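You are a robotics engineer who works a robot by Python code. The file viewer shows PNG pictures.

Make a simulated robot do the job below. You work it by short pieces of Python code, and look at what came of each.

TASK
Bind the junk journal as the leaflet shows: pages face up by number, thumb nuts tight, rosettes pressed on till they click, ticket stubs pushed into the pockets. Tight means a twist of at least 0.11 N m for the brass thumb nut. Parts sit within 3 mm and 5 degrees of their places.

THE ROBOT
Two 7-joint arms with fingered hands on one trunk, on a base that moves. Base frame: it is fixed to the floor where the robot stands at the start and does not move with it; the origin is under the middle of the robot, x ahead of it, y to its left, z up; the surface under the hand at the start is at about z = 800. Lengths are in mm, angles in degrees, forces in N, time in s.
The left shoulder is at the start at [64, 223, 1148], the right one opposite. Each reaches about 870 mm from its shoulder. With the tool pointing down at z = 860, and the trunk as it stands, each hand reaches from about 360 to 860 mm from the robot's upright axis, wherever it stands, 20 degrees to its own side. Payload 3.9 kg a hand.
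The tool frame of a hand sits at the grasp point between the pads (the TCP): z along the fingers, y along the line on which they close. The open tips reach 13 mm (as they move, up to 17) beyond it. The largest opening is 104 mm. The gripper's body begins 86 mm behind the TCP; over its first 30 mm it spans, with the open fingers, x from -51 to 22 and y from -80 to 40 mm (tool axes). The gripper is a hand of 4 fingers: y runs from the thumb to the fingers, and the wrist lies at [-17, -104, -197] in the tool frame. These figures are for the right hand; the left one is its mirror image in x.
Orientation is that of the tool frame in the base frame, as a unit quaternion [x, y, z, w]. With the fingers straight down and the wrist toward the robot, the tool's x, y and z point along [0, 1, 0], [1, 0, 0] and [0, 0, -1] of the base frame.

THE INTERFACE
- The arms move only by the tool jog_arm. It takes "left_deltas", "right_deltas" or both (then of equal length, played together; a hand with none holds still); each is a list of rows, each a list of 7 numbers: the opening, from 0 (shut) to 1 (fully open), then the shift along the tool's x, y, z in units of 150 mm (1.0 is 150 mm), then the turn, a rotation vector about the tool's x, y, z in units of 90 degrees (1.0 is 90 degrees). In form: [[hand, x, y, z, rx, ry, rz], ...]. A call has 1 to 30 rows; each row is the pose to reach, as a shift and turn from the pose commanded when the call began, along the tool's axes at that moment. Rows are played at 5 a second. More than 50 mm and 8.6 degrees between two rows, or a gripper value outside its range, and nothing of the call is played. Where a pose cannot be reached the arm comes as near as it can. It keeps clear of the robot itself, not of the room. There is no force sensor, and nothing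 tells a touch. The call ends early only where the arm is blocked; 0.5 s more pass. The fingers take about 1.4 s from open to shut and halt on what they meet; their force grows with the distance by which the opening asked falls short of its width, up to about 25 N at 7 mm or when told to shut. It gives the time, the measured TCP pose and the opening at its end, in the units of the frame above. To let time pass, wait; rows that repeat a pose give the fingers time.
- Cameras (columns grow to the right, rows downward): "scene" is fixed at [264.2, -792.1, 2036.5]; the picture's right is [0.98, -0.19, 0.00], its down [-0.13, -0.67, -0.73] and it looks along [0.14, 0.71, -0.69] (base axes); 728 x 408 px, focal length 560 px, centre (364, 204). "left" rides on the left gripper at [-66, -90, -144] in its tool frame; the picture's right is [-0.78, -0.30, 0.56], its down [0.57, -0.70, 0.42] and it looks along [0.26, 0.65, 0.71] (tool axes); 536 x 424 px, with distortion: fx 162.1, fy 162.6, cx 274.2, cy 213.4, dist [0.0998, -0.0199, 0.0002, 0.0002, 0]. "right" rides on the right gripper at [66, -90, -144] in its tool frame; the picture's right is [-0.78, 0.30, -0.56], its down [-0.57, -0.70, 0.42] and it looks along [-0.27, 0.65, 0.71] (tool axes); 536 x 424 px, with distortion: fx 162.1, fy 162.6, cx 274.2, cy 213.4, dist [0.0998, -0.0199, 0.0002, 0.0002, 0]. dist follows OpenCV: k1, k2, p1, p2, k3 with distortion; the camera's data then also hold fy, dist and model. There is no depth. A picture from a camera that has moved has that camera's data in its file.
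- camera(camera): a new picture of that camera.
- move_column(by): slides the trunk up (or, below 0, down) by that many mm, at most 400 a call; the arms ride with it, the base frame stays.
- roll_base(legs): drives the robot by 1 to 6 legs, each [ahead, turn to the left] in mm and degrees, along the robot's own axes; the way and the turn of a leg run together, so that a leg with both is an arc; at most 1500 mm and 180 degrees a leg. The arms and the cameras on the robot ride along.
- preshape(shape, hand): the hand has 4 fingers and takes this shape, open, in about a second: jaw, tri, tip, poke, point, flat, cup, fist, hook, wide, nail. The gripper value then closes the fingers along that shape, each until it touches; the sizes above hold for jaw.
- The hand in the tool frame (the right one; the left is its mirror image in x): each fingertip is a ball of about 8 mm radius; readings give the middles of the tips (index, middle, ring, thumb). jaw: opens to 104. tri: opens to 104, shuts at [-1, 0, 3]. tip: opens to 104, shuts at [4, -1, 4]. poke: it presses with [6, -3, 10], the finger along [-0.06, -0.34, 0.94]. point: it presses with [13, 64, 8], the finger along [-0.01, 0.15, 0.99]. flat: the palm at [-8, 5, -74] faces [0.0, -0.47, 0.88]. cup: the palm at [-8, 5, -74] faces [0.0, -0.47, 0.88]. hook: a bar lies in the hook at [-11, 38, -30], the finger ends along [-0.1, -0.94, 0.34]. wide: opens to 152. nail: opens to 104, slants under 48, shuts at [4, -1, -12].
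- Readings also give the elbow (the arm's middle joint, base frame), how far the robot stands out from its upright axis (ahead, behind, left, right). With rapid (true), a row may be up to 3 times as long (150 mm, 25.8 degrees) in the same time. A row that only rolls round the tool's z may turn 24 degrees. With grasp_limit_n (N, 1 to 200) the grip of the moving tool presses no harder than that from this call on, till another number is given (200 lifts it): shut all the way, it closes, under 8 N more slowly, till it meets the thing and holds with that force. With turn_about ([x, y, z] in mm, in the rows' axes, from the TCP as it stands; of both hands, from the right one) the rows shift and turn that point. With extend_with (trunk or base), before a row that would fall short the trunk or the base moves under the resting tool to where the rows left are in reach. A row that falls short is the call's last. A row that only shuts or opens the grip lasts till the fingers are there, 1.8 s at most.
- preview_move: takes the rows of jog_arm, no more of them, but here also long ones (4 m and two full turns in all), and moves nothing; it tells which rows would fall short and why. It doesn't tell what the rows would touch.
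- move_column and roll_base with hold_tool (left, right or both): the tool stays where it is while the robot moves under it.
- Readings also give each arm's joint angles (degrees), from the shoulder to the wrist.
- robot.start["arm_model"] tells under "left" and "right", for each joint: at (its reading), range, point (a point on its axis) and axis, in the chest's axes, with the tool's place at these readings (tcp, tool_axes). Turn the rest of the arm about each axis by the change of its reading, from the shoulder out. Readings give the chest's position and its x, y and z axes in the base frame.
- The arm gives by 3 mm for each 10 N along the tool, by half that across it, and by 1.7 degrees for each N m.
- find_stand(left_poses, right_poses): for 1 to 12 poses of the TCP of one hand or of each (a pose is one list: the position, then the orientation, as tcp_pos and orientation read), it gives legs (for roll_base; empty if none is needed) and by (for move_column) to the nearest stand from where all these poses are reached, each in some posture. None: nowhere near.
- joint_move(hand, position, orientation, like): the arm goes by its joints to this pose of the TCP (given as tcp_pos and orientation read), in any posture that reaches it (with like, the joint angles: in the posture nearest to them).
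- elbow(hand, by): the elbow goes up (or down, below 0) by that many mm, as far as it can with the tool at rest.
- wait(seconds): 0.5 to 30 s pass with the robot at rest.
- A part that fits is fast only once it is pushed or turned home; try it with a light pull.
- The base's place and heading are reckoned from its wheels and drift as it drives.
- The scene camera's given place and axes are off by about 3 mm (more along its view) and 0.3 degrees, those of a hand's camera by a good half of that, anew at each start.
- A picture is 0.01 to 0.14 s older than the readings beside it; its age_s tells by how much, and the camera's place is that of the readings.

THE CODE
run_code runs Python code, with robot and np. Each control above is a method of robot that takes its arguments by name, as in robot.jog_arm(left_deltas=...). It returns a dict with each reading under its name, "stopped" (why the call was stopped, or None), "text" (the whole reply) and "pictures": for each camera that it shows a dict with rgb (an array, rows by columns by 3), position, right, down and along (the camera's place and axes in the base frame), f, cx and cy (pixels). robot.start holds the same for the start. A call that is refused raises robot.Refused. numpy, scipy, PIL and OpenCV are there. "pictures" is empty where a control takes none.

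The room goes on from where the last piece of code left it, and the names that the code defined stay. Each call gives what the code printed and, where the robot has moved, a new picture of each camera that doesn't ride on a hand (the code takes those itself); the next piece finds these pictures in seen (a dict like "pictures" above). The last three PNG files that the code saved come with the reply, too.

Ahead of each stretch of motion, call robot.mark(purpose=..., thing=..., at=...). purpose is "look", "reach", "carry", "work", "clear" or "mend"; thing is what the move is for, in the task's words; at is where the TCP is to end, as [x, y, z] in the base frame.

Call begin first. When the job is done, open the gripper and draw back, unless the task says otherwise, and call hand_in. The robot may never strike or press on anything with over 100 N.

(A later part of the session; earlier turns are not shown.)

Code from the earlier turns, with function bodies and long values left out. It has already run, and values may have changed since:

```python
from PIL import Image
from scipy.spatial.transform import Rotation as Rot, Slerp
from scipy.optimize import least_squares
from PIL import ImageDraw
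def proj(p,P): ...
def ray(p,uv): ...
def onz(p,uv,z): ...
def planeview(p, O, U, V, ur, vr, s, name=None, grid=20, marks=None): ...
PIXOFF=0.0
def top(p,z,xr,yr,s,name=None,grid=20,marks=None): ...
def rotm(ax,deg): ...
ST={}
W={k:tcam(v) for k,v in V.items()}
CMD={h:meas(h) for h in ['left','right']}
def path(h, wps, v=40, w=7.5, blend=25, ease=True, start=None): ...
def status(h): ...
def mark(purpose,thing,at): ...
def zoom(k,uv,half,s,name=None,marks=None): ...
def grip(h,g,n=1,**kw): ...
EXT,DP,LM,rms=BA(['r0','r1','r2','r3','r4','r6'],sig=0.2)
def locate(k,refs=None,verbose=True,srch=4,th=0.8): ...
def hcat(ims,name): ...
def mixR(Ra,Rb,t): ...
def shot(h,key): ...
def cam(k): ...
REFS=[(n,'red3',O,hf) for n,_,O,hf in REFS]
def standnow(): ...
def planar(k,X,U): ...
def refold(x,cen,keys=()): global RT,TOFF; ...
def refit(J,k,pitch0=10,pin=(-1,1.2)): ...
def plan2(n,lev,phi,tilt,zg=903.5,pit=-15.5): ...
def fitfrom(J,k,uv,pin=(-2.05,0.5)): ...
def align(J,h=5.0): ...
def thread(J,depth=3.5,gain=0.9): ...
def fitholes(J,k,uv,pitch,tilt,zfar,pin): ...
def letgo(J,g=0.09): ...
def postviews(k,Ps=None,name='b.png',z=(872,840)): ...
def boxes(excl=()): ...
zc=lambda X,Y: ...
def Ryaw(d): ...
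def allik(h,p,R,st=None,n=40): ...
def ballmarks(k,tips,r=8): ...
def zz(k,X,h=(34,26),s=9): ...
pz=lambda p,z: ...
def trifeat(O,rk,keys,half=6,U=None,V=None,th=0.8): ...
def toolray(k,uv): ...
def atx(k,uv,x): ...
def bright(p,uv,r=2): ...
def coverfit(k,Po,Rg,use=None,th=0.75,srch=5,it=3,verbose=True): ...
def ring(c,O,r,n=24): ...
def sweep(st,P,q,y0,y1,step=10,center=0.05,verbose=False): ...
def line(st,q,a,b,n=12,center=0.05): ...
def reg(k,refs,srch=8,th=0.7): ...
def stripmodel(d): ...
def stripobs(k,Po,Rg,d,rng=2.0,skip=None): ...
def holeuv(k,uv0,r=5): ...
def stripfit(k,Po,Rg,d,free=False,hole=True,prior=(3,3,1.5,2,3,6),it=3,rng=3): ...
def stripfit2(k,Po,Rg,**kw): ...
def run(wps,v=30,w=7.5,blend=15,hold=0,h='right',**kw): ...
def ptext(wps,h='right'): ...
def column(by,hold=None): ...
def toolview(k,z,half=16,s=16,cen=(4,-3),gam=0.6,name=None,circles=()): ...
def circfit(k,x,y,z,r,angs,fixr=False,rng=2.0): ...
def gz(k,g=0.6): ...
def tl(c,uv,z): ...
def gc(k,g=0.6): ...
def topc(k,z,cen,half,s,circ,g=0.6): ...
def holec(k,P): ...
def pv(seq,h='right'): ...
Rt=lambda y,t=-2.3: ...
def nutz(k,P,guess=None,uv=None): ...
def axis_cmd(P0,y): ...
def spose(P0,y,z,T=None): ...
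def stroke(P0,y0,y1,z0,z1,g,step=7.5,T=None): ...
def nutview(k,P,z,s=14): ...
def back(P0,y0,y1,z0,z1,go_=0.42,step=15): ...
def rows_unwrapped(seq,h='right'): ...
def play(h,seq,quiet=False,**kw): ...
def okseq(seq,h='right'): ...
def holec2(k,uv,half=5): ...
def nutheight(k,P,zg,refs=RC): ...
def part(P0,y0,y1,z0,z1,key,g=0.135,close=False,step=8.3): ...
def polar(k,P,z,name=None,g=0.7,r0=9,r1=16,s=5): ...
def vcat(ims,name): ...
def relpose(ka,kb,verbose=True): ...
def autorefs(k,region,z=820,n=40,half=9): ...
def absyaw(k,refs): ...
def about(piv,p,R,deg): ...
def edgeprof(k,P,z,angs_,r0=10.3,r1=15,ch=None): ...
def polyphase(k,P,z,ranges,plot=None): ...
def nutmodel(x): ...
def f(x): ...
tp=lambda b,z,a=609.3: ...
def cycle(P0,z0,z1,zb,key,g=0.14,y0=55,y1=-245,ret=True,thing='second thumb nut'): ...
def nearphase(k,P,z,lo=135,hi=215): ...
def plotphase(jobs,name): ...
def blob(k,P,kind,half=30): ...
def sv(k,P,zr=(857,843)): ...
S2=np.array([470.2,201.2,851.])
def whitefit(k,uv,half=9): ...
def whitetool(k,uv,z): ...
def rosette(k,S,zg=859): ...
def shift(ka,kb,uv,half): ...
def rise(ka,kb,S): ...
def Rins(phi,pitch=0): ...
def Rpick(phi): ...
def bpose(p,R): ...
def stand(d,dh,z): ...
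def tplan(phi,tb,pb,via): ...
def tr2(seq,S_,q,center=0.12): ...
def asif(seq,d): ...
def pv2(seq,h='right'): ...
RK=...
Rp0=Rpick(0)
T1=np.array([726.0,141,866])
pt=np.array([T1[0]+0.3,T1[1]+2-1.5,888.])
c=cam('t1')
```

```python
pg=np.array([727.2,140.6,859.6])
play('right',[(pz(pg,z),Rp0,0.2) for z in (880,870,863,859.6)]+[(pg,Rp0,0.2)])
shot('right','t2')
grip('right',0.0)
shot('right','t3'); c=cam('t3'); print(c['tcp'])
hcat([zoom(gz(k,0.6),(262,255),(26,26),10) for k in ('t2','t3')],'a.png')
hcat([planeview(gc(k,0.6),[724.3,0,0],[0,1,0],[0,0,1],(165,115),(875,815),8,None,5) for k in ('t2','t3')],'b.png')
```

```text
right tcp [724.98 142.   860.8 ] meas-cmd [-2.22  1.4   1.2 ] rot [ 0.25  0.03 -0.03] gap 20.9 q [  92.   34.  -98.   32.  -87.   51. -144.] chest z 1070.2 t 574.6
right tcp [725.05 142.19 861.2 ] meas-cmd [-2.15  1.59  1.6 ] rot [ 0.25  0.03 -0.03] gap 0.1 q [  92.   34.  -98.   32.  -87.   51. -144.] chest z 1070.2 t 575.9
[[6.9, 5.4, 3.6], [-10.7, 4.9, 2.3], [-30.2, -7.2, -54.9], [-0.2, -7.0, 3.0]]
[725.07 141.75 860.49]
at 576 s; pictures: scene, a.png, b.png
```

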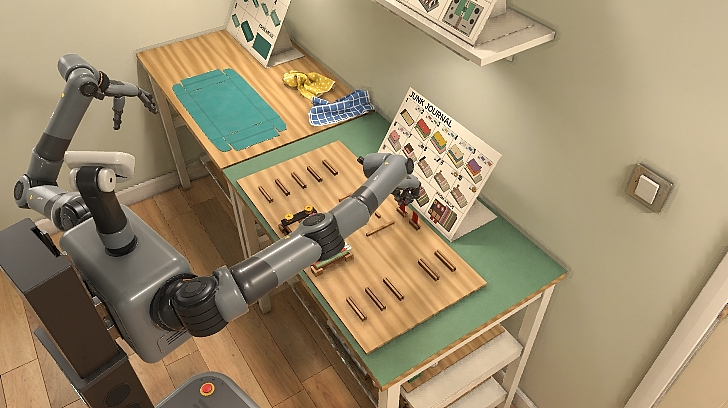

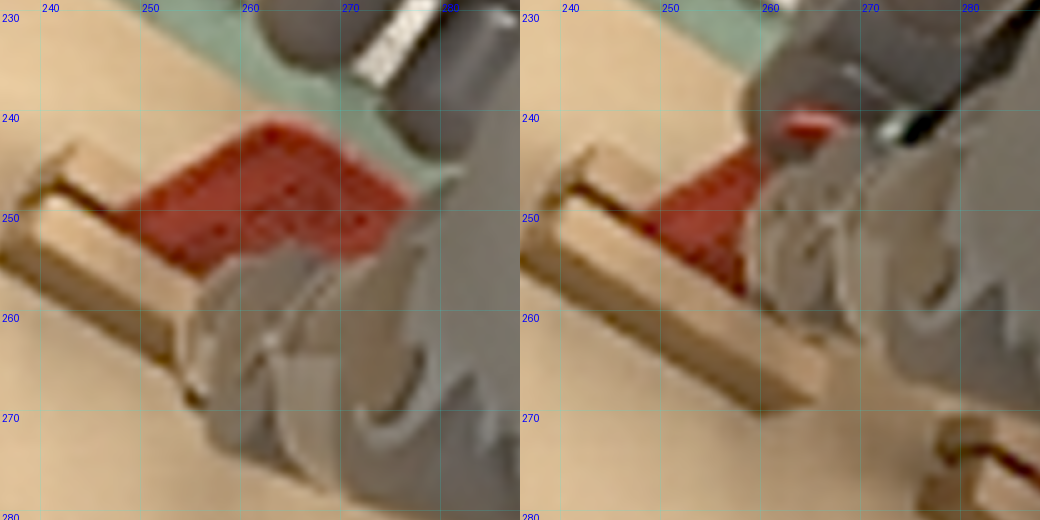

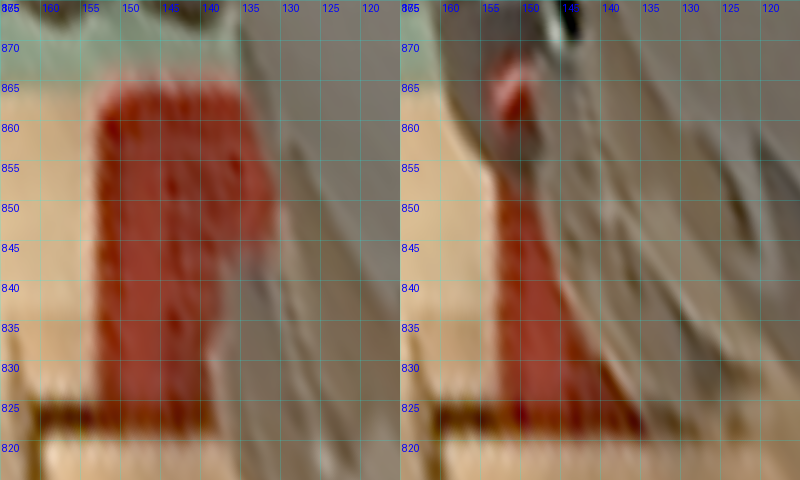

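```python
mark('carry','ticket stub',np.array([368,239,850.]))
play('right',[(pz(pg,z),Rp0,0.0) for z in (864,872,882,894,902)])
shot('right','t4'); c=cam('t4'); print(c['tcp'],ST['right_fingertips'])
def tview(k,y=-1.8,name=None,s=9,g=0.6):
    c=gc(k,g); O=c['tcp']+c['R']@np.array([0,y,0.])
    return planeview(c,O,c['R'][:,0],c['R'][:,2],(20,-24),(-14,62),s,name,4)
hcat([zoom(gz('t4',0.6),(256,254),(24,24),14),tview('t4')],'a.png')
```

```text
right tcp [724.48 140.8  903.3 ] meas-cmd [-2.72  0.2   1.3 ] rot [ 0.25  0.03 -0.03] gap 0.1 q [  95.   36.  -97.   34.  -86.   54. -145.] chest z 1070.2 t 577.8
[724.4  140.71 903.13] [[6.9, 5.4, 3.6], [-10.7, 4.9, 2.3], [-30.3, -5.1, -63.7], [-1.4, -7.3, 2.1]]
at 578 s; pictures: scene, a.png
```

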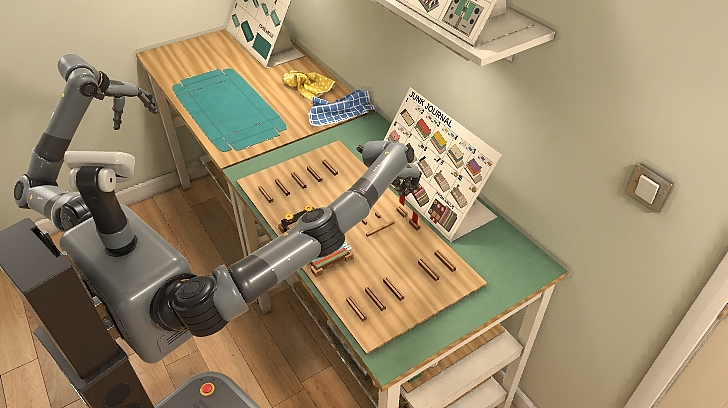

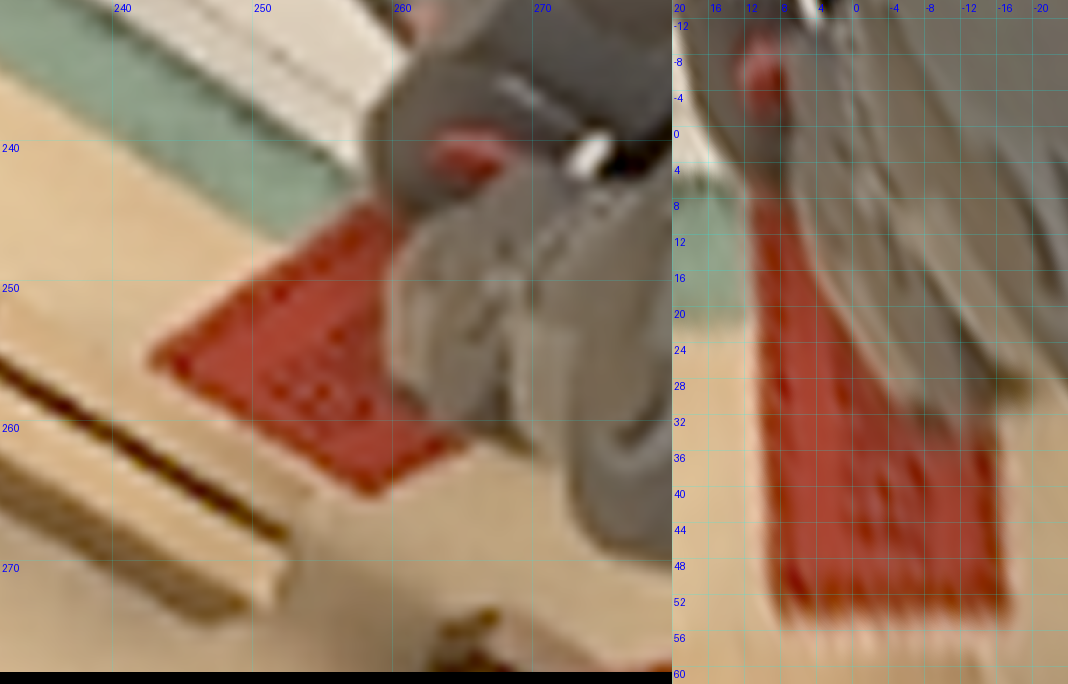

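```python
import inspect
status('right')
```

```text
right tcp [724.48 140.8  903.3 ] meas-cmd [-2.72  0.2   1.3 ] rot [ 0.25  0.03 -0.03] gap 0.1 q [  95.   36.  -97.   34.  -86.   54. -145.] chest z 1070.2 t 577.8
at 578 s; pictures: none, as the robot has not moved
```

```python
print(ST['right_fingertips'])
print(Rp0)
zoom(gz('t4',0.6),(268,212),(268,212),2,'a.png')
```

```text
(h, wps, v=40, w=7.5, blend=25, ease=True, start=None)
[[6.9, 5.4, 3.6], [-10.7, 4.9, 2.3], [-30.3, -5.1, -63.7], [-1.4, -7.3, 2.1]]
[[ 0.  1.  0.]
 [ 1.  0. -0.]
 [-0.  0. -1.]]
at 578 s; pictures: a.png
```

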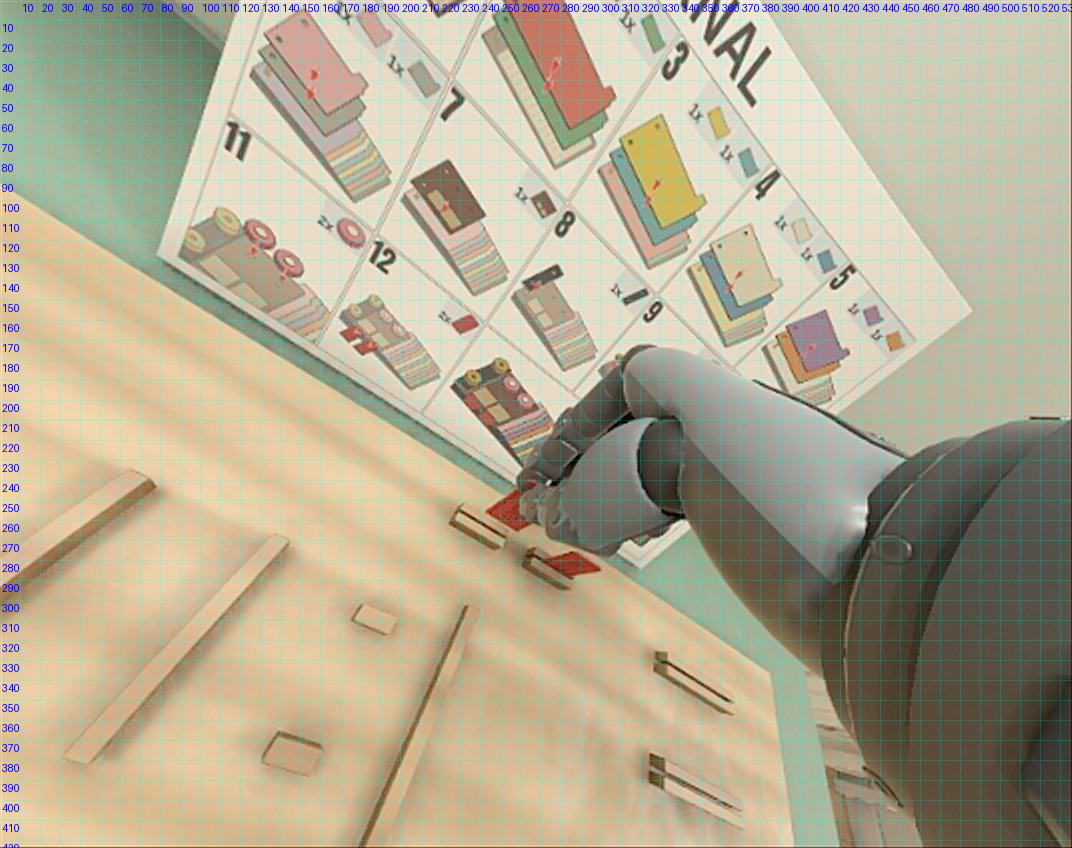

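```python
zoom(gz('t4',0.6),(262,258),(36,30),14,'a.png')
zoom(gz('t4',0.9),(222,190),(70,50),8,'b.png')
tview('t4',-1.8,'c.png')
print([k for k in W if k.startswith('t')])
```

```text
['teal1', 'teal2', 'teal3', 'teal4', 'teal5', 'tap1', 't0', 't1', 't2', 't3', 't4']
at 578 s; pictures: a.png, b.png, c.png
```

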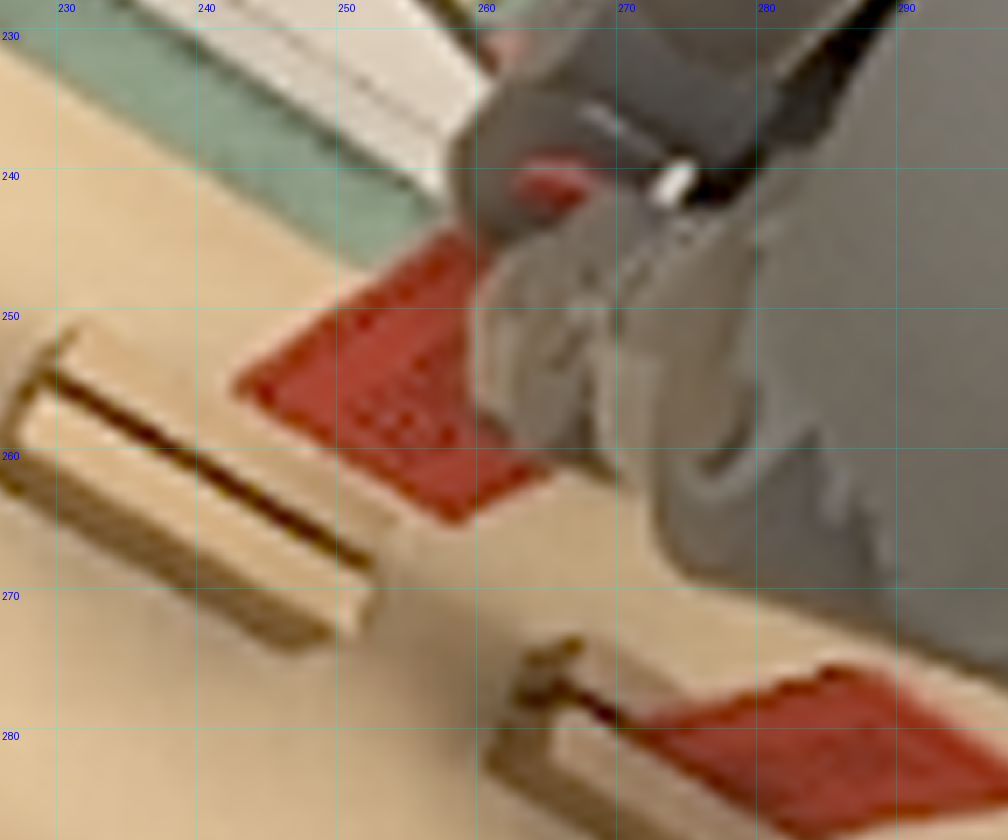

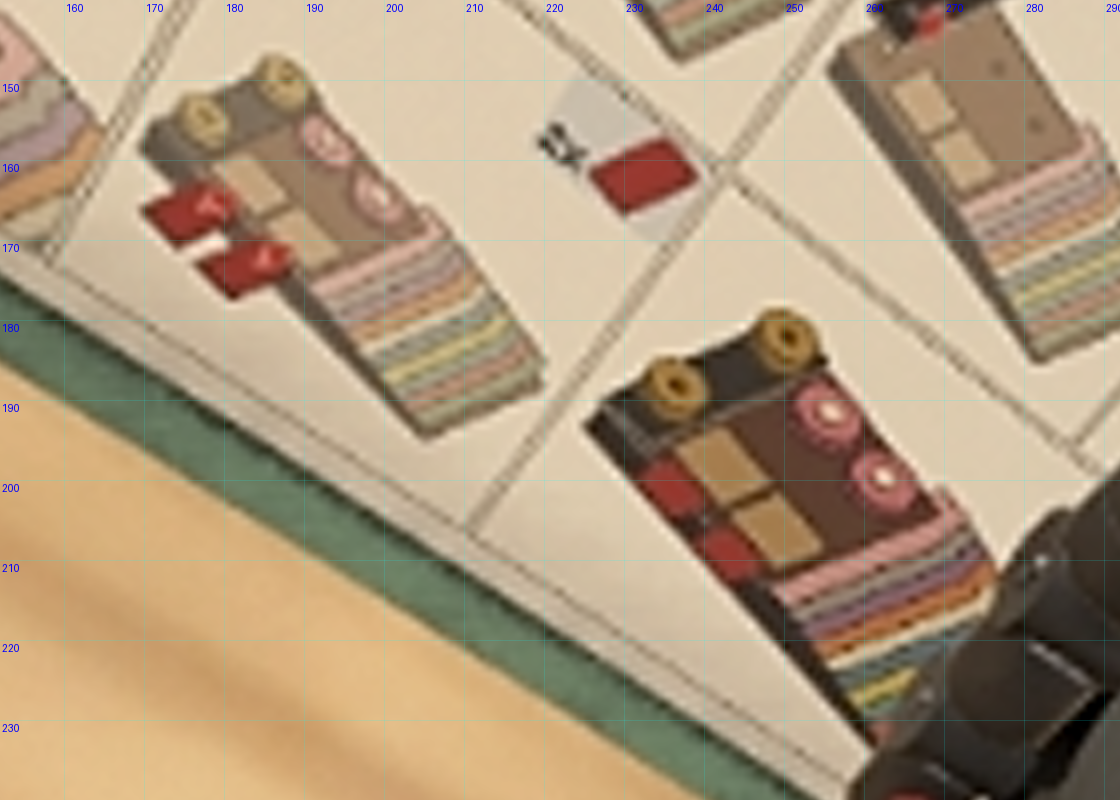

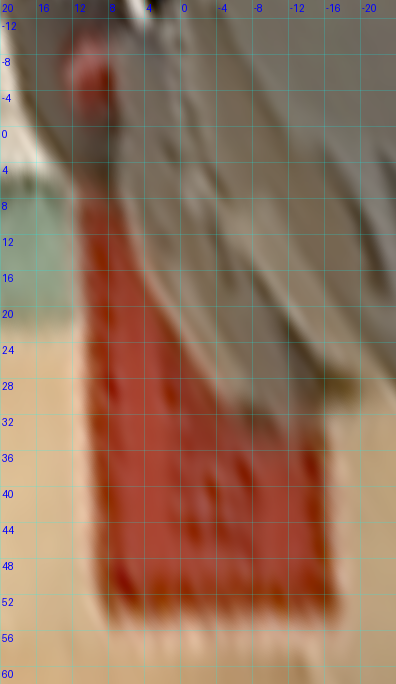

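```python
for k in ['t0','t1','t2','t3','t4']:
    c=cam(k); print(k,c['tcp'],W[k]['cmd'][0],np.degrees(Rot.from_matrix(c['R']@Rp0.T).as_rotvec()))
hcat([tview(k,-1.8) for k in ['t2','t3','t4']],'a.png') if 'name' in str(inspect.signature(hcat)) else None
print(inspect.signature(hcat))
hcat([zoom(gz(k,0.6),(262,255),(26,26),10) for k in ['t2','t3','t4']],'b.png')
```

```text
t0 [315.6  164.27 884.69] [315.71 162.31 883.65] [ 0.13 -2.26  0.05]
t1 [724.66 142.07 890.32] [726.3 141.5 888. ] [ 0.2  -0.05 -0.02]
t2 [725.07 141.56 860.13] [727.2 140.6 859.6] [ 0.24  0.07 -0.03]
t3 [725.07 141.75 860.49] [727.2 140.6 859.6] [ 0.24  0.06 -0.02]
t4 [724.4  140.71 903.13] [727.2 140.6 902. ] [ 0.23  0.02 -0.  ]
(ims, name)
at 578 s; pictures: a.png, b.png
```

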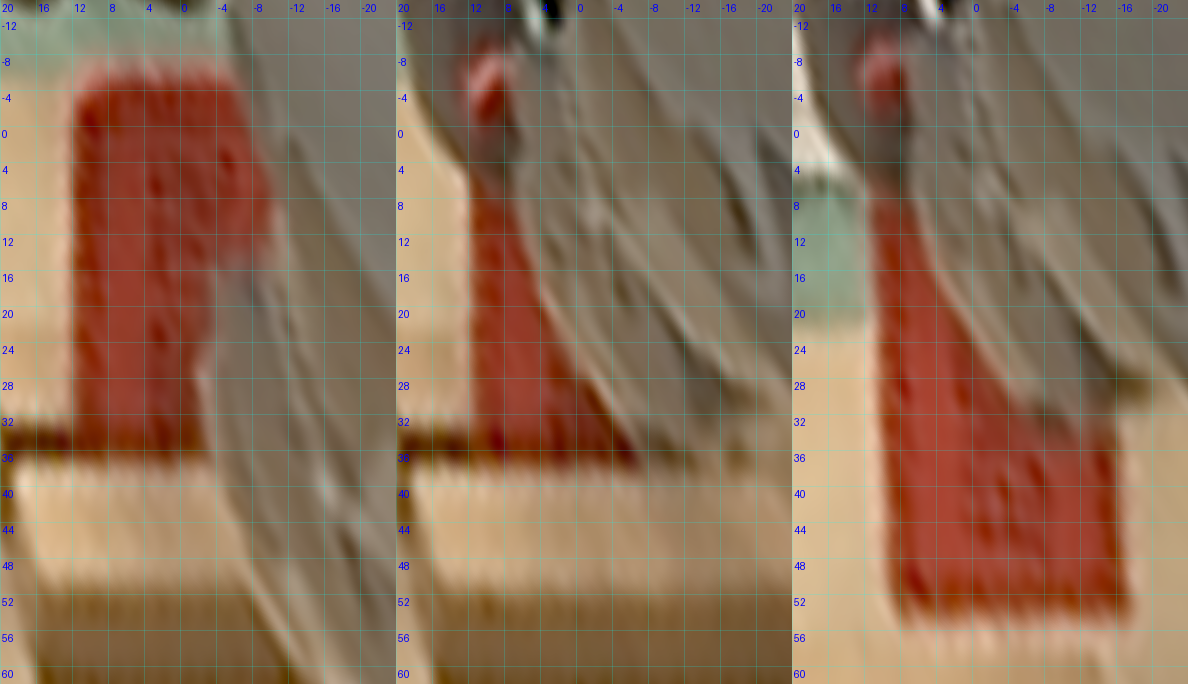

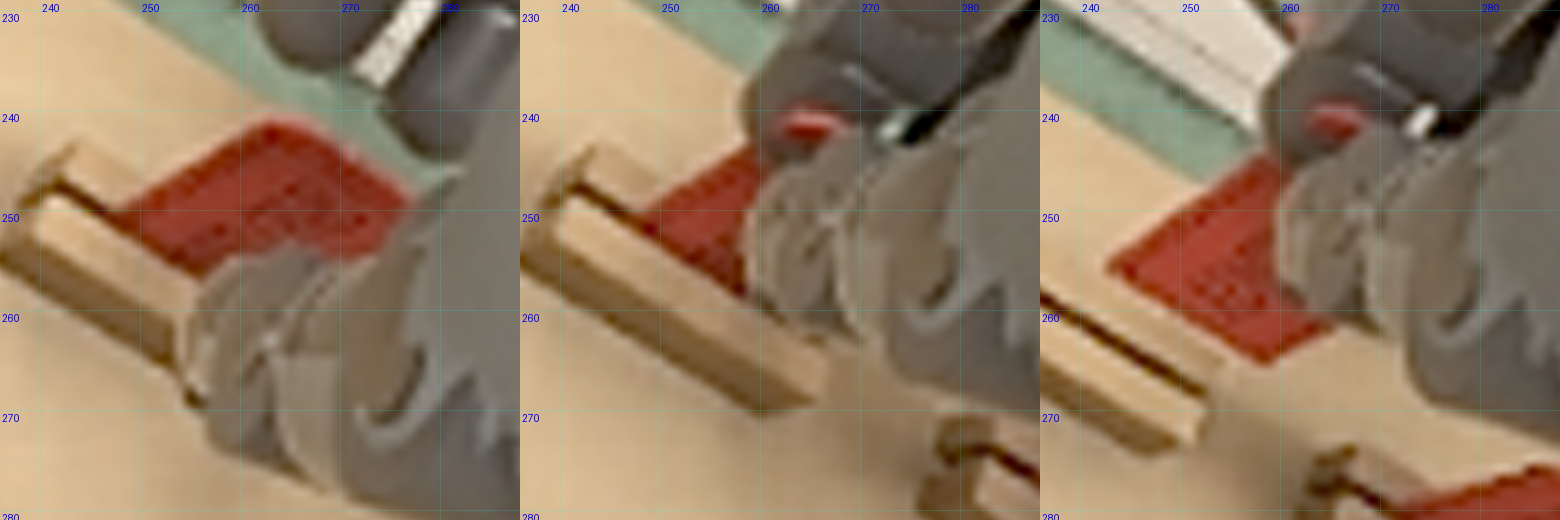

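```python
Rv=Rins(70,35); Rm=mixR(Rp0,Rv,0.5); Ri8=Rins(0,8)
w=[(np.array([715,143,920.]),mixR(Rp0,Rm,0.1),0),(np.array([600,170,950.]),Rm,0),(np.array([470,200,950.]),Rv,0),(np.array([342,236,905.]),Ri8,0),(np.array([337,236,859.]),Ri8,0)]
seq=path('right',w,40,8,20)
print(len(seq),pv2(seq))
HP=np.array([[11,-4,48],[-15,-4,48],[14,14,8],[-18,14,8],[20,25,-5],[-25,25,-5],[20,40,-25],[-25,40,-25],[25,55,-52],[-45,55,-52],[25,45,-100],[-51,45,-100],[-51,-40,-100],[66,-90,-144],[90,-90,-144],[-17,-104,-197],[-60,-104,-197]])
for p,R,g in seq:
    Q=p+HP@R.T; m=Q[:,0]>345
    i=np.argmin(np.where(m,Q[:,2],9999))
    print(p.round(0),Q[i].round(0),i,'max a',Q[:,0].max().round(0))
```

```text
30 every row is in reach
[719. 142. 913.] [712. 129. 865.] 1 max a 778.0
[706. 145. 922.] [694. 136. 874.] 1 max a 770.0
[692. 148. 926.] [676. 143. 878.] 1 max a 760.0
[679. 151. 929.] [659. 150. 883.] 1 max a 751.0
[665. 155. 933.] [642. 158. 888.] 1 max a 741.0
[652. 158. 937.] [626. 166. 894.] 1 max a 729.0
[638. 161. 940.] [611. 175. 900.] 1 max a 715.0
[625. 164. 944.] [596. 183. 906.] 1 max a 700.0
[611. 167. 947.] [582. 191. 913.] 1 max a 687.0
[597. 171. 950.] [569. 199. 919.] 1 max a 687.0
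[583. 174. 950.] [556. 207. 923.] 1 max a 683.0
[570. 177. 950.] [569. 221. 927.] 0 max a 677.0
[556. 180. 950.] [590. 112. 926.] 8 max a 669.0
[542. 183. 950.] [567. 114. 920.] 8 max a 657.0
[528. 187. 950.] [543. 117. 915.] 8 max a 643.0
[514. 190. 950.] [520. 121. 910.] 8 max a 625.0
[501. 193. 950.] [496. 126. 907.] 8 max a 605.0
[487. 196. 950.] [472. 133. 904.] 8 max a 582.0
[473. 199. 950.] [448. 141. 902.] 8 max a 555.0
[458. 203. 946.] [426. 147. 899.] 8 max a 517.0
[444. 207. 941.] [408. 153. 895.] 8 max a 479.0
[430. 211. 936.] [390. 159. 891.] 8 max a 469.0
[417. 215. 931.] [372. 166. 887.] 8 max a 459.0
[403. 219. 926.] [354. 174. 882.] 8 max a 448.0
[389. 223. 922.] [363. 197. 886.] 6 max a 436.0
[376. 227. 917.] [348. 202. 881.] 6 max a 424.0
[362. 230. 912.] [356. 211. 887.] 4 max a 411.0
[348. 234. 907.] [355. 221. 892.] 2 max a 397.0
[339. 236. 875.] [387. 225. 872.] 0 max a 387.0
[337. 236. 859.] [385. 225. 856.] 0 max a 385.0
at 578 s; pictures: scene
```

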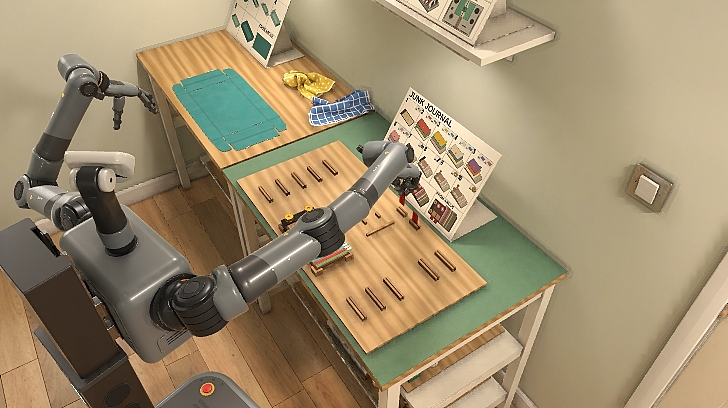

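```python
mark('carry','ticket stub (into the left pocket)',[370,236,848])
w[-1]=(np.array([337,236,860.]),Ri8,0)
seq=path('right',w,40,8,20); assert len(seq)<=30
play('right',seq)
print(ST['right_fingertips'])
shot('right','t5')
zoom(gz('t5',0.6),(268,212),(268,212),2,'a.png')
zoom(gz('t5',0.6),(245,245),(50,40),10,'b.png')
tview('t5',-1.8,'c.png')
```

```text
right tcp [334.19 236.44 861.8 ] meas-cmd [-2.81  0.44  1.8 ] rot [ 0.12  0.1  -0.16] gap 0.1 q [ 114.   22. -101.  113. -113.   83.  132.] chest z 1069.3 t 584.3
[[6.8, 3.7, 4.5], [-11.0, 4.2, 2.7], [-30.2, -3.8, -63.8], [-0.3, -7.3, 1.7]]
at 584 s; pictures: scene, a.png, b.png, c.png
```

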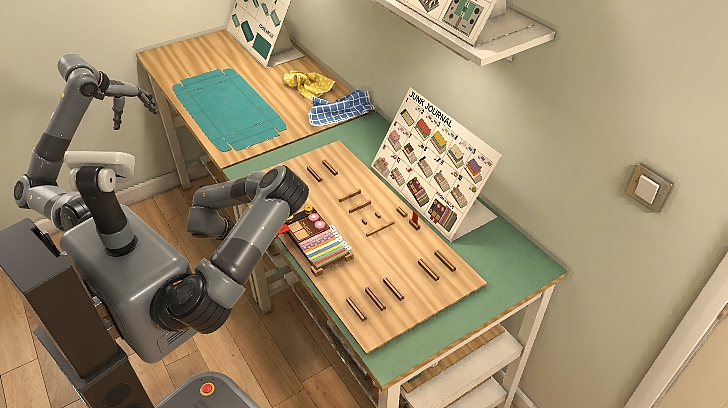

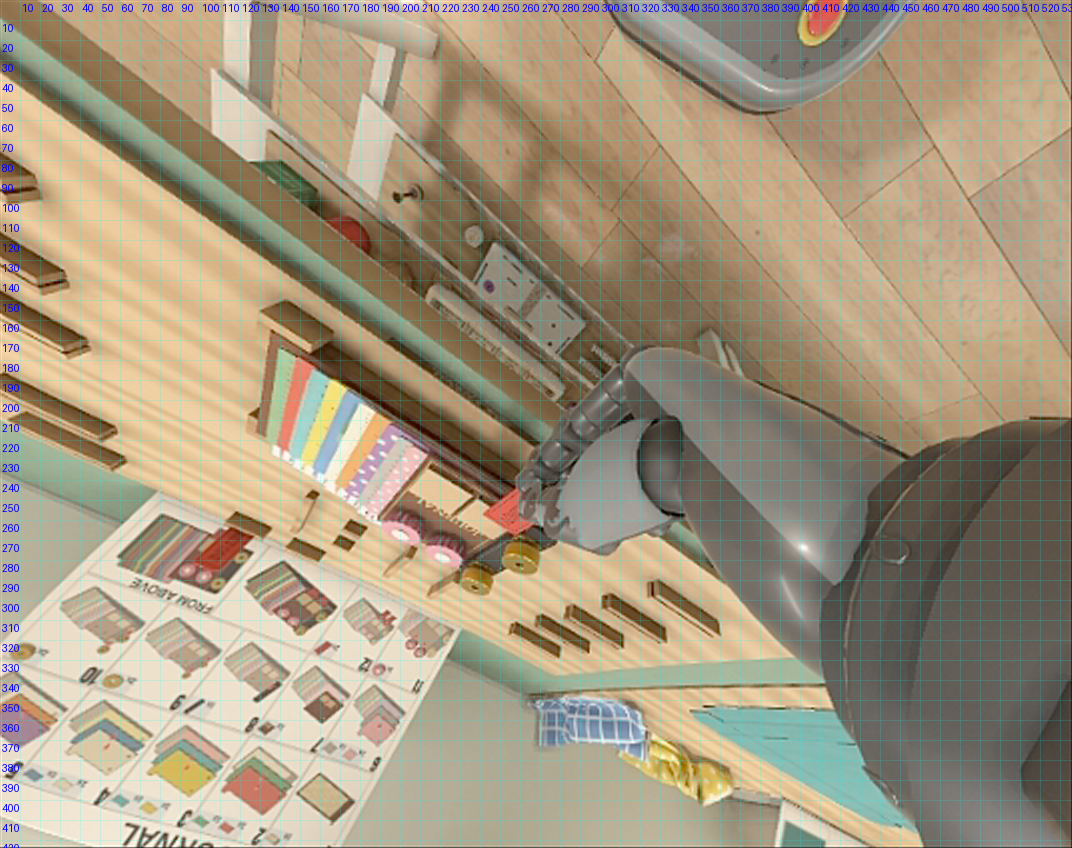

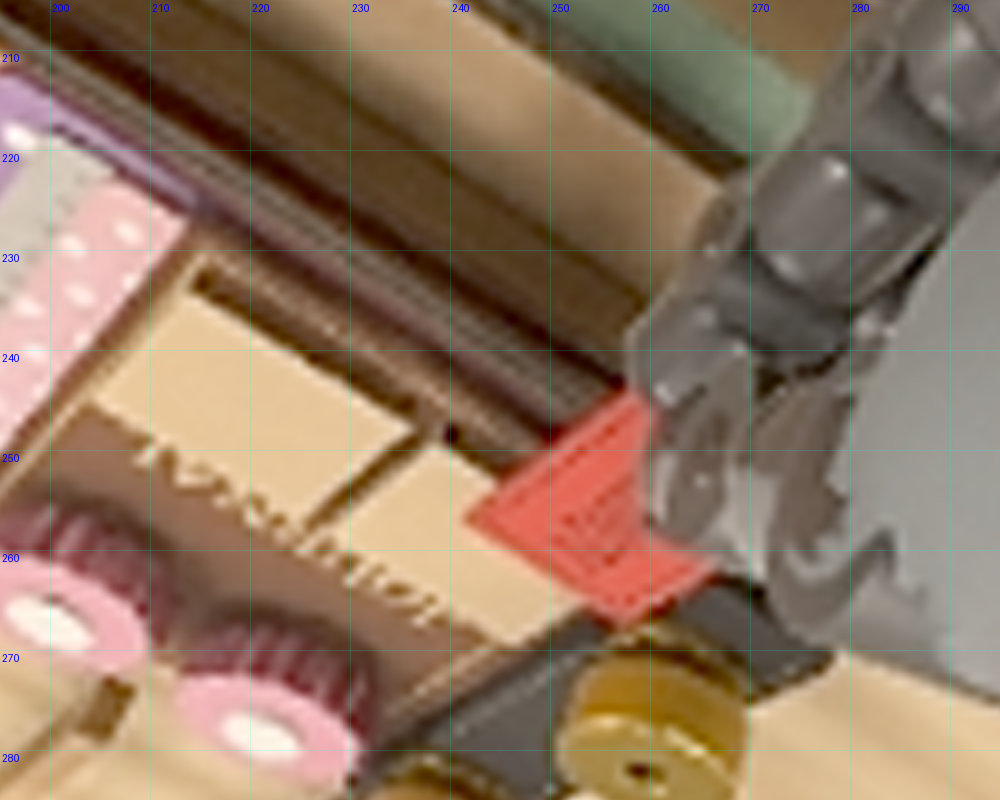

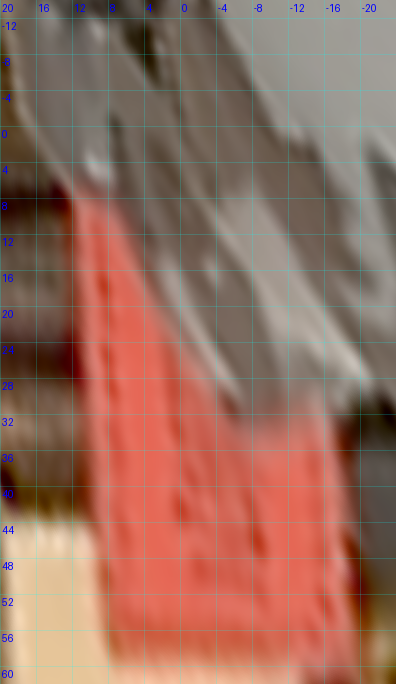

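```python
print(RK); print(PIXOFF)
try:
    c=locate('t5',RK,th=0.6)
    print(c['tcp'])
except Exception as e: print('err',e)
def lines(k,segs,uv,half,s,g=0.6,name=None):
    c=cam(k); I=zoom(gz(k,g),uv,half,s); d=ImageDraw.Draw(I,'RGBA')
    hx,hy=(half,half) if np.isscalar(half) else half
    u0,v0=int(round(uv[0]))-hx,int(round(uv[1]))-hy
    for P,col in segs:
        q=(proj(c,np.array(P,float))+PIXOFF-[u0,v0])*s
        d.line([tuple(x) for x in q],fill=col)
    if name: I.save(name)
    return I
def pocket(b0,b1): 
    return [([(391,b0,851.5),(391,b1,851.5),(425,b1,851.5),(425,b0,851.5),(391,b0,851.5)],(0,0,255,200)),([(391,b0,851.5),(391,b0,847),(391,b1,847),(391,b1,851.5)],(0,255,0,200))]
BOOK=pocket(222.2,255.3)+pocket(185.3,218.7)+[([(384,183,847),(384,260,847)],(255,255,0,200))]
lines('t5',BOOK,(240,250),(45,35),12,0.6,'a.png')
DPs=DP.pop('t5',None)
lines('t5',BOOK,(240,250),(45,35),12,0.6,'b.png')
```

```text
[('nA', 'u10', array([471.8, 272.7, 866.3]), 9), ('nB', 'u10', array([405.8, 272.7, 866.3]), 9), ('r1', 'u10', array([470.2, 238.8, 859.3]), 9), ('r2', 'u4', array([470.2, 238.8, 859.3]), 9), ('pk', 'u10', array([425. , 221. , 851.5]), 5), ('pkc', 'u10', array([424. , 186. , 851.5]), 4), ('U', 'u10', array([436., 222., 847.]), 6)]
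0.0
locate [ 0.66  1.75  1.22  0.03 -0.04  0.21] {'r1': (0.02, -0.15), 'r2': (0.53, 0.07), 'pk': (-0.12, 0.46), 'pkc': (1.39, 1.21)}
[334.9  238.88 862.96]
at 584 s; pictures: a.png, b.png
```

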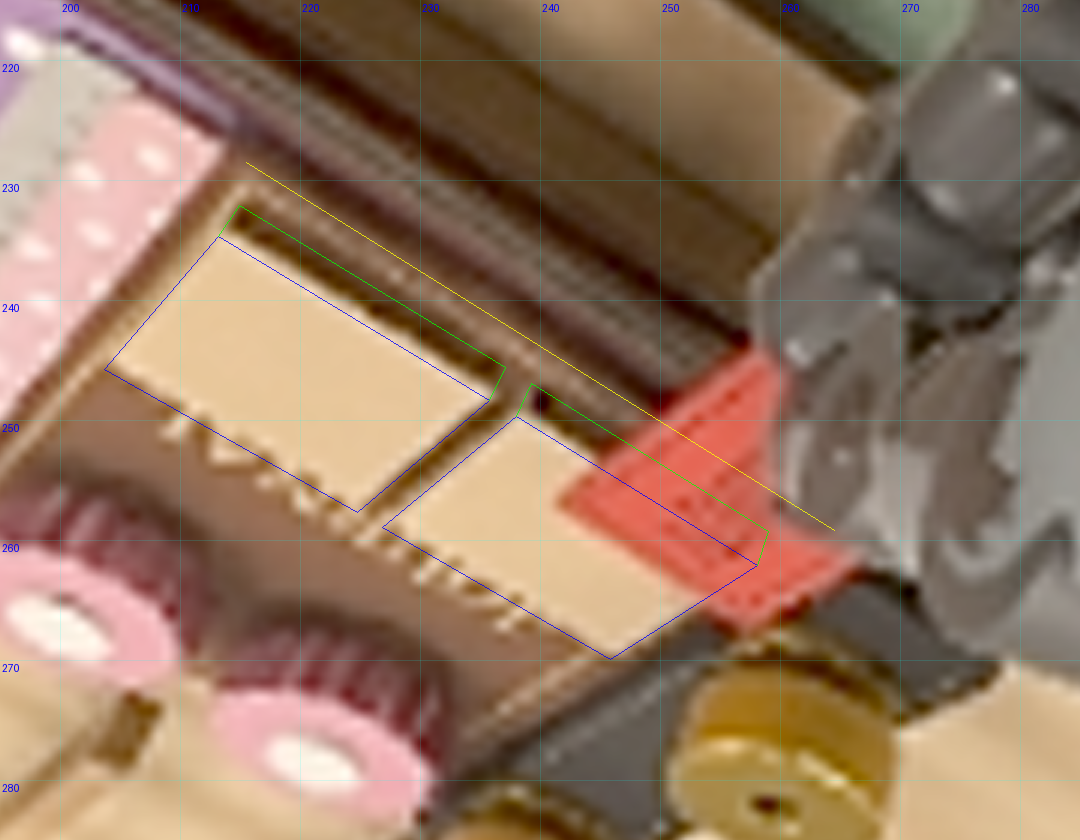

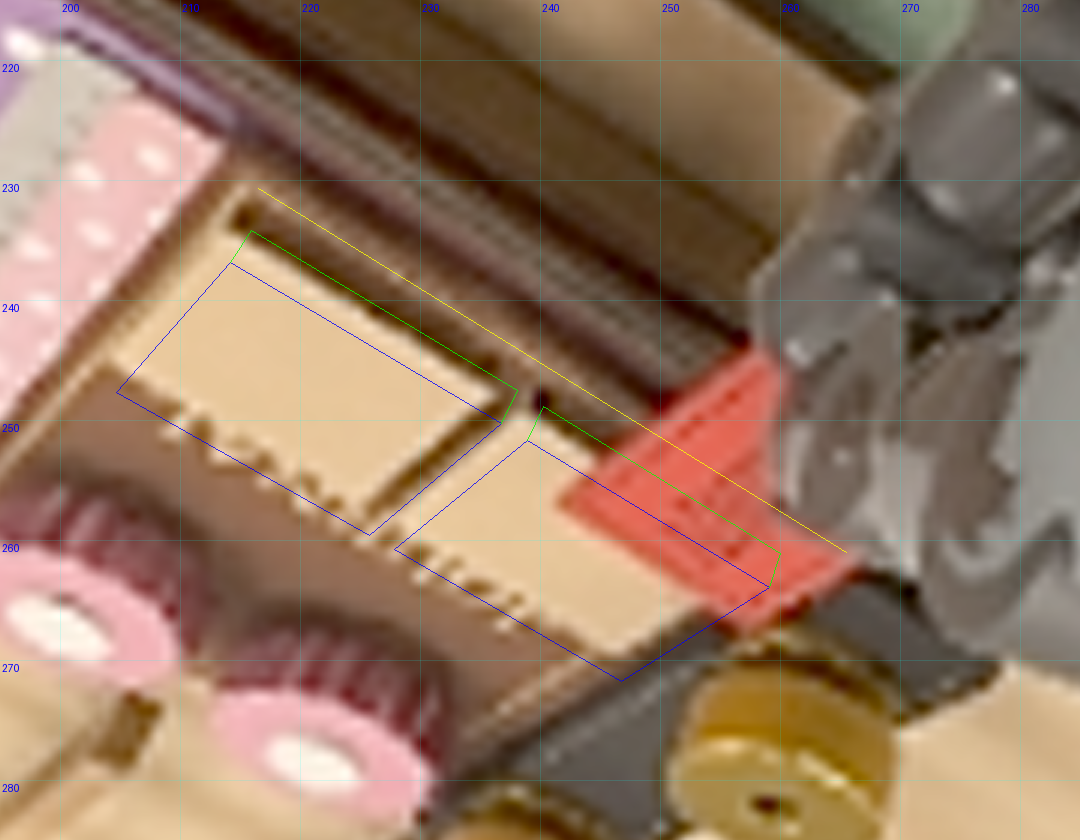

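```python
DP['t5']=DPs
from scipy.ndimage import map_coordinates
def redness(rgb):
    r=rgb.astype(float)+3; return (r[...,0]-r[...,1])/(r[...,0]+r[...,1])
def edgepts(k,p0,p1,n=8,half=2.5):
    # subpixel edge between p0 and p1; inside is to the left of normal nrm
    im=W[k]['rgb'].astype(float); p0=np.array(p0,float);p1=np.array(p1,float)
    d=(p1-p0)/np.linalg.norm(p1-p0); nr=np.array([d[1],-d[0]]); out=[]
    s=np.arange(-half,half+1e-6,0.1)
    for t in np.linspace(0,1,n):
        q=p0+(p1-p0)*t
        P=np.stack([np.mean([map_coordinates(im[...,ch],[(q+o*d)[1]+s*nr[1],(q+o*d)[0]+s*nr[0]],order=3) for o in(-.5,0,.5)],0) for ch in range(3)],1)
        a=P[:6].mean(0); b=P[-6:].mean(0); u=np.clip((P-a)@(b-a)/((b-a)@(b-a)),-.2,1.2)
        i=np.where((u[:-1]<0.5)&(u[1:]>=0.5))[0]
        if len(i)==0: continue
        i=i[np.argmin(abs(s[i]))]; x=s[i]+0.1*(0.5-u[i])/(u[i+1]-u[i]); out.append(q+x*nr)
    return np.array(out)
def tbox(x,Wd=25.0,L=55.,T=2.0):
    # x: cx, y at pinch, z lead, pitch(up), roll, yaw ; tool frame
    Rr=Rot.from_euler('xzy',[x[3],x[4],x[5]],degrees=True).as_matrix()
    O=np.array([x[0],x[1],3.])
    f=lambda u,v,w_: O+Rr@np.array([u,v,w_])
    zl=x[2]-3
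    return {'Rt':(f(Wd/2,-T/2,zl-L),f(Wd/2,-T/2,zl)),'Rb':(f(Wd/2,T/2,zl-L),f(Wd/2,T/2,zl)),'Lt':(f(-Wd/2,-T/2,zl-L),f(-Wd/2,-T/2,zl)),'Lb':(f(-Wd/2,T/2,zl-L),f(-Wd/2,T/2,zl)),'F':(f(Wd/2,-T/2,zl),f(-Wd/2,-T/2,zl))}
def tfit(k,E,Wd=25.,T=2.,pri=(-1.8,-1.3,47.8,5,0,0),sg=(1.5,0.7,1.0,6,5,1.5),verbose=True):
    c=cam(k); C=c['R'].T@(c['position']-c['tcp']); pri=np.array(pri,float); sg=np.array(sg,float)
    rays={n:np.array([c['R'].T@ray(c,u) for u in U]) for n,U in E.items()}
    def f(x):
        B=tbox(x,Wd,55.,T); r=[]
        for n,D in rays.items():
            A,Bq=B[n]; nn=np.cross(A-C,Bq-C); nn/=np.linalg.norm(nn); r+=list((D@nn)*165/0.35)
        return np.r_[r,(x-pri)/sg]
    s=least_squares(f,pri); B=tbox(s.x,Wd,55.,T)
    TT=lambda p:c['tcp']+c['R']@p
    if verbose:
        print(k,'x',s.x,'rms',np.sqrt(np.mean(s.fun[:-6]**2))*0.35)
        print('  lead bottom corners',TT(B['Rb'][1]),TT(B['Lb'][1]),' rear',TT(B['Rb'][0]),TT(B['Lb'][0]))
    return s.x,B
E5={'Rb':edgepts('t5',(243,255.3),(255.5,245),8),'F':edgepts('t5',(243.5,258.5),(254.5,266.3),8),'Lt':edgepts('t5',(259.5,266.5),(265,262.7),4)}
E4={'Rb':edgepts('t4',(244,254.2),(256.5,244.8),8),'F':edgepts('t4',(244.5,257),(256.5,264.2),8),'Lt':edgepts('t4',(260.5,264.3),(264,262.3),3)}
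E3={'Rb':edgepts('t2',(248.5,249),(259,242),8)}
for Wd in (24,25,26):
    print(Wd); tfit('t4',E4,Wd); x5,B5=tfit('t5',E5,Wd)
hcat([zoom(gz(k,0.7),(255,256),(20,18),18,None,np.vstack(list(E.values()))) for k,E in (('t4',E4),('t5',E5))],'a.png')
print(REFS)
```

```text
24
t4 x [-1.51 -1.25 47.53  3.45  1.19 -0.81] rms 0.12104464457817819
  lead bottom corners [721.7  150.79 855.49] [721.2  126.8  855.74]  rear [725.03 151.28 910.39] [724.53 127.29 910.63]
t5 x [-1.1  -1.35 47.56  6.95  5.44 -0.56] rms 0.2072035451482816
  lead bottom corners [382.55 228.07 860.84] [382.63 251.95 863.18]  rear [327.56 228.15 861.92] [327.64 252.03 864.26]
25
t4 x [-1.94 -1.18 47.77  3.35 -0.78 -0.35] rms 0.10098580472334913
  lead bottom corners [721.41 151.16 855.34] [721.75 126.16 855.4 ]  rear [724.65 151.32 910.25] [724.99 126.33 910.3 ]
t5 x [-1.52 -1.23 47.91  6.82  2.92  0.05] rms 0.19828567981624506
  lead bottom corners [382.82 227.68 861.13] [383.02 252.64 862.44]  rear [327.84 228.04 862.32] [328.03 253.01 863.63]
26
t4 x [-2.35 -1.14 47.96  3.25 -2.68  0.1 ] rms 0.1797447098507078
  lead bottom corners [721.09 151.55 855.25] [722.31 125.58 855.1 ]  rear [724.22 151.38 910.16] [725.44 125.41 910.01]
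t5 x [-1.93 -1.15 48.17  6.69  0.48  0.69] rms 0.2671812495262254
  lead bottom corners [383.   227.26 861.5 ] [383.33 253.25 861.72]  rear [328.02 227.95 862.8 ] [328.35 253.94 863.03]
[('ros', 'red3', [537, 313.1, 823.4], 10), ('blk', 'red3', [607.5, 170, 821.5], 14), ('rail', 'red3', [594, 233, 821.5], 7), ('rail2', 'red3', [594, 293, 821.5], 7), ('ch1', 'red3', array([597.05, 107.65, 821.93]), 7), ('jig', 'red3', [499, 272, 828], 7), ('jig2', 'red3', [498, 292, 828], 6), ('cc', 'red3', [584, 127, 823], 7), ('gold', 'red3', [614, 125, 823], 7), ('ch2', 'red3', array([601.94,  41.82, 816.04]), 7), ('wash', 'red3', [501, 398, 814], 9)]
at 584 s; pictures: a.png
```

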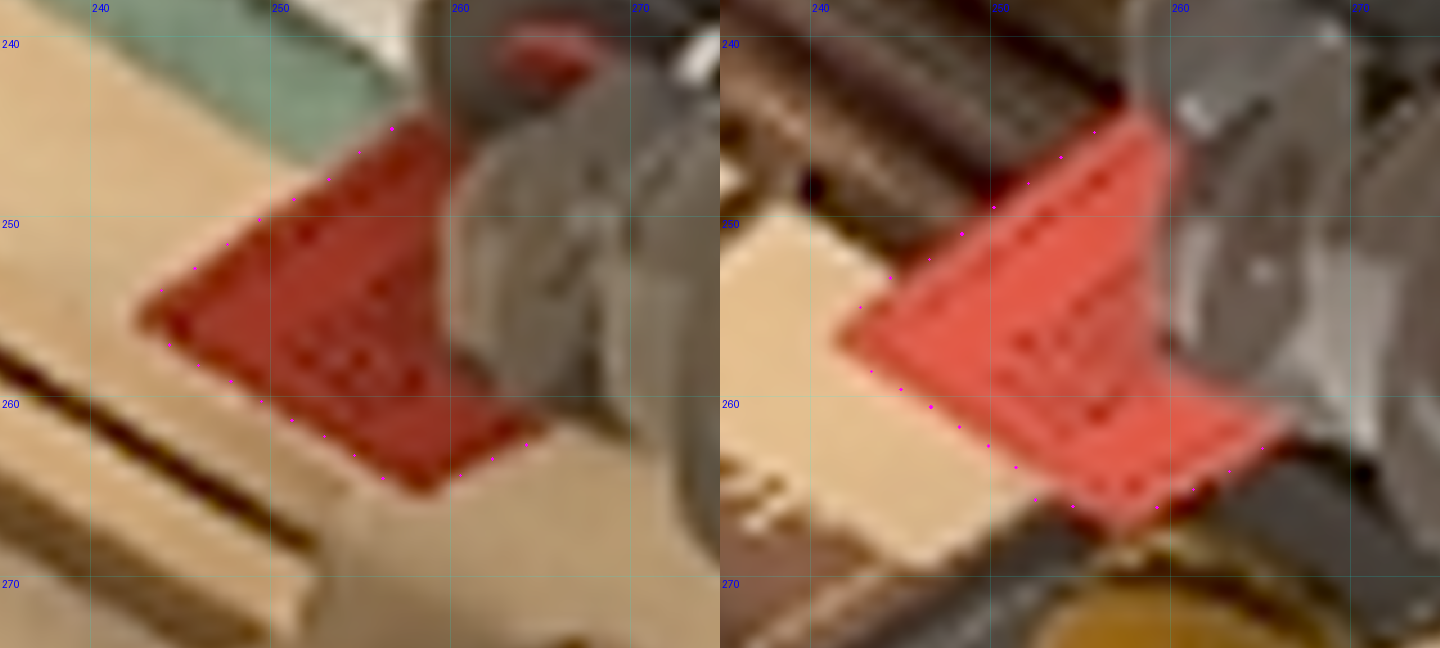

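```python
x5,B5=tfit('t5',E5,24.8)
def offs(k):
    c=cam(k); return c['tcp']-W[k]['cmd'][0], c['R']@W[k]['cmd'][1].T
def handfor(x,al,bl,zl,th,off,T=2.,yaw=0.,roll=0.):
    # ticket leading bottom edge centre at (al,bl,zl), nose-down th
    Rr=Rot.from_euler('xzy',[x[3],x[4],x[5]],degrees=True).as_matrix()
    Pl=np.array([x[0],x[1],3.])+Rr@np.array([0,T/2,x[2]-3])
    Rtk=rotm([0,0,1],yaw)@Rins(0,th)@rotm([0,0,1],roll); Rh=Rtk@Rr.T
    p=np.array([al,bl,zl])-Rh@Pl
    return p-off[0], off[1].T@Rh
OF=offs('t5'); print(OF[0],np.degrees(Rot.from_matrix(OF[1]).as_rotvec()))
p,R=handfor(x5,386.5,238.7,849.0,5,OF); print(p,R)
run([(p,R,0)],v=8,w=3,blend=0)
print(ST['right_fingertips'])
shot('right','t6'); c=locate('t6',RK,th=0.6); print(offs('t6')[0])
lines('t6',BOOK,(245,250),(36,28),14,0.6,'a.png')
zoom(gz('t6',0.6),(245,250),(36,28),14,'b.png')
```

```text
t5 x [-1.44 -1.25 47.84  6.84  3.43 -0.07] rms 0.1915464133672341
  lead bottom corners [382.78 227.76 861.07] [382.95 252.51 862.59]  rear [327.79 228.06 862.23] [327.96 252.81 863.75]
[-2.1   2.88  2.96] [0.12 0.05 0.02]
[340.83 234.31 850.43] [[ 0.01 -0.2   0.98]
 [-1.   -0.06 -0.  ]
 [ 0.06 -0.98 -0.2 ]]
right tcp [338.75 236.51 851.8 ] meas-cmd [-2.08  2.2   1.37] rot [ 0.12  0.11 -0.28] gap 0.1 q [ 113.   23. -101.  110. -110.   82.  126.] chest z 1069.3 t 585.2
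[[6.8, 3.7, 4.5], [-11.0, 4.2, 2.7], [-30.2, -3.8, -63.8], [-0.3, -7.3, 1.7]]
locate [ 0.75  1.27  0.75  0.02 -0.02  0.14] {'r1': (0.01, -0.16), 'r2': (0.44, 0.03), 'pk': (-0.05, 0.61), 'pkc': (1.23, 1.37), 'U': (-0.07, 0.03)}
[-0.81  2.9   2.04]
at 585 s; pictures: scene, a.png, b.png
```

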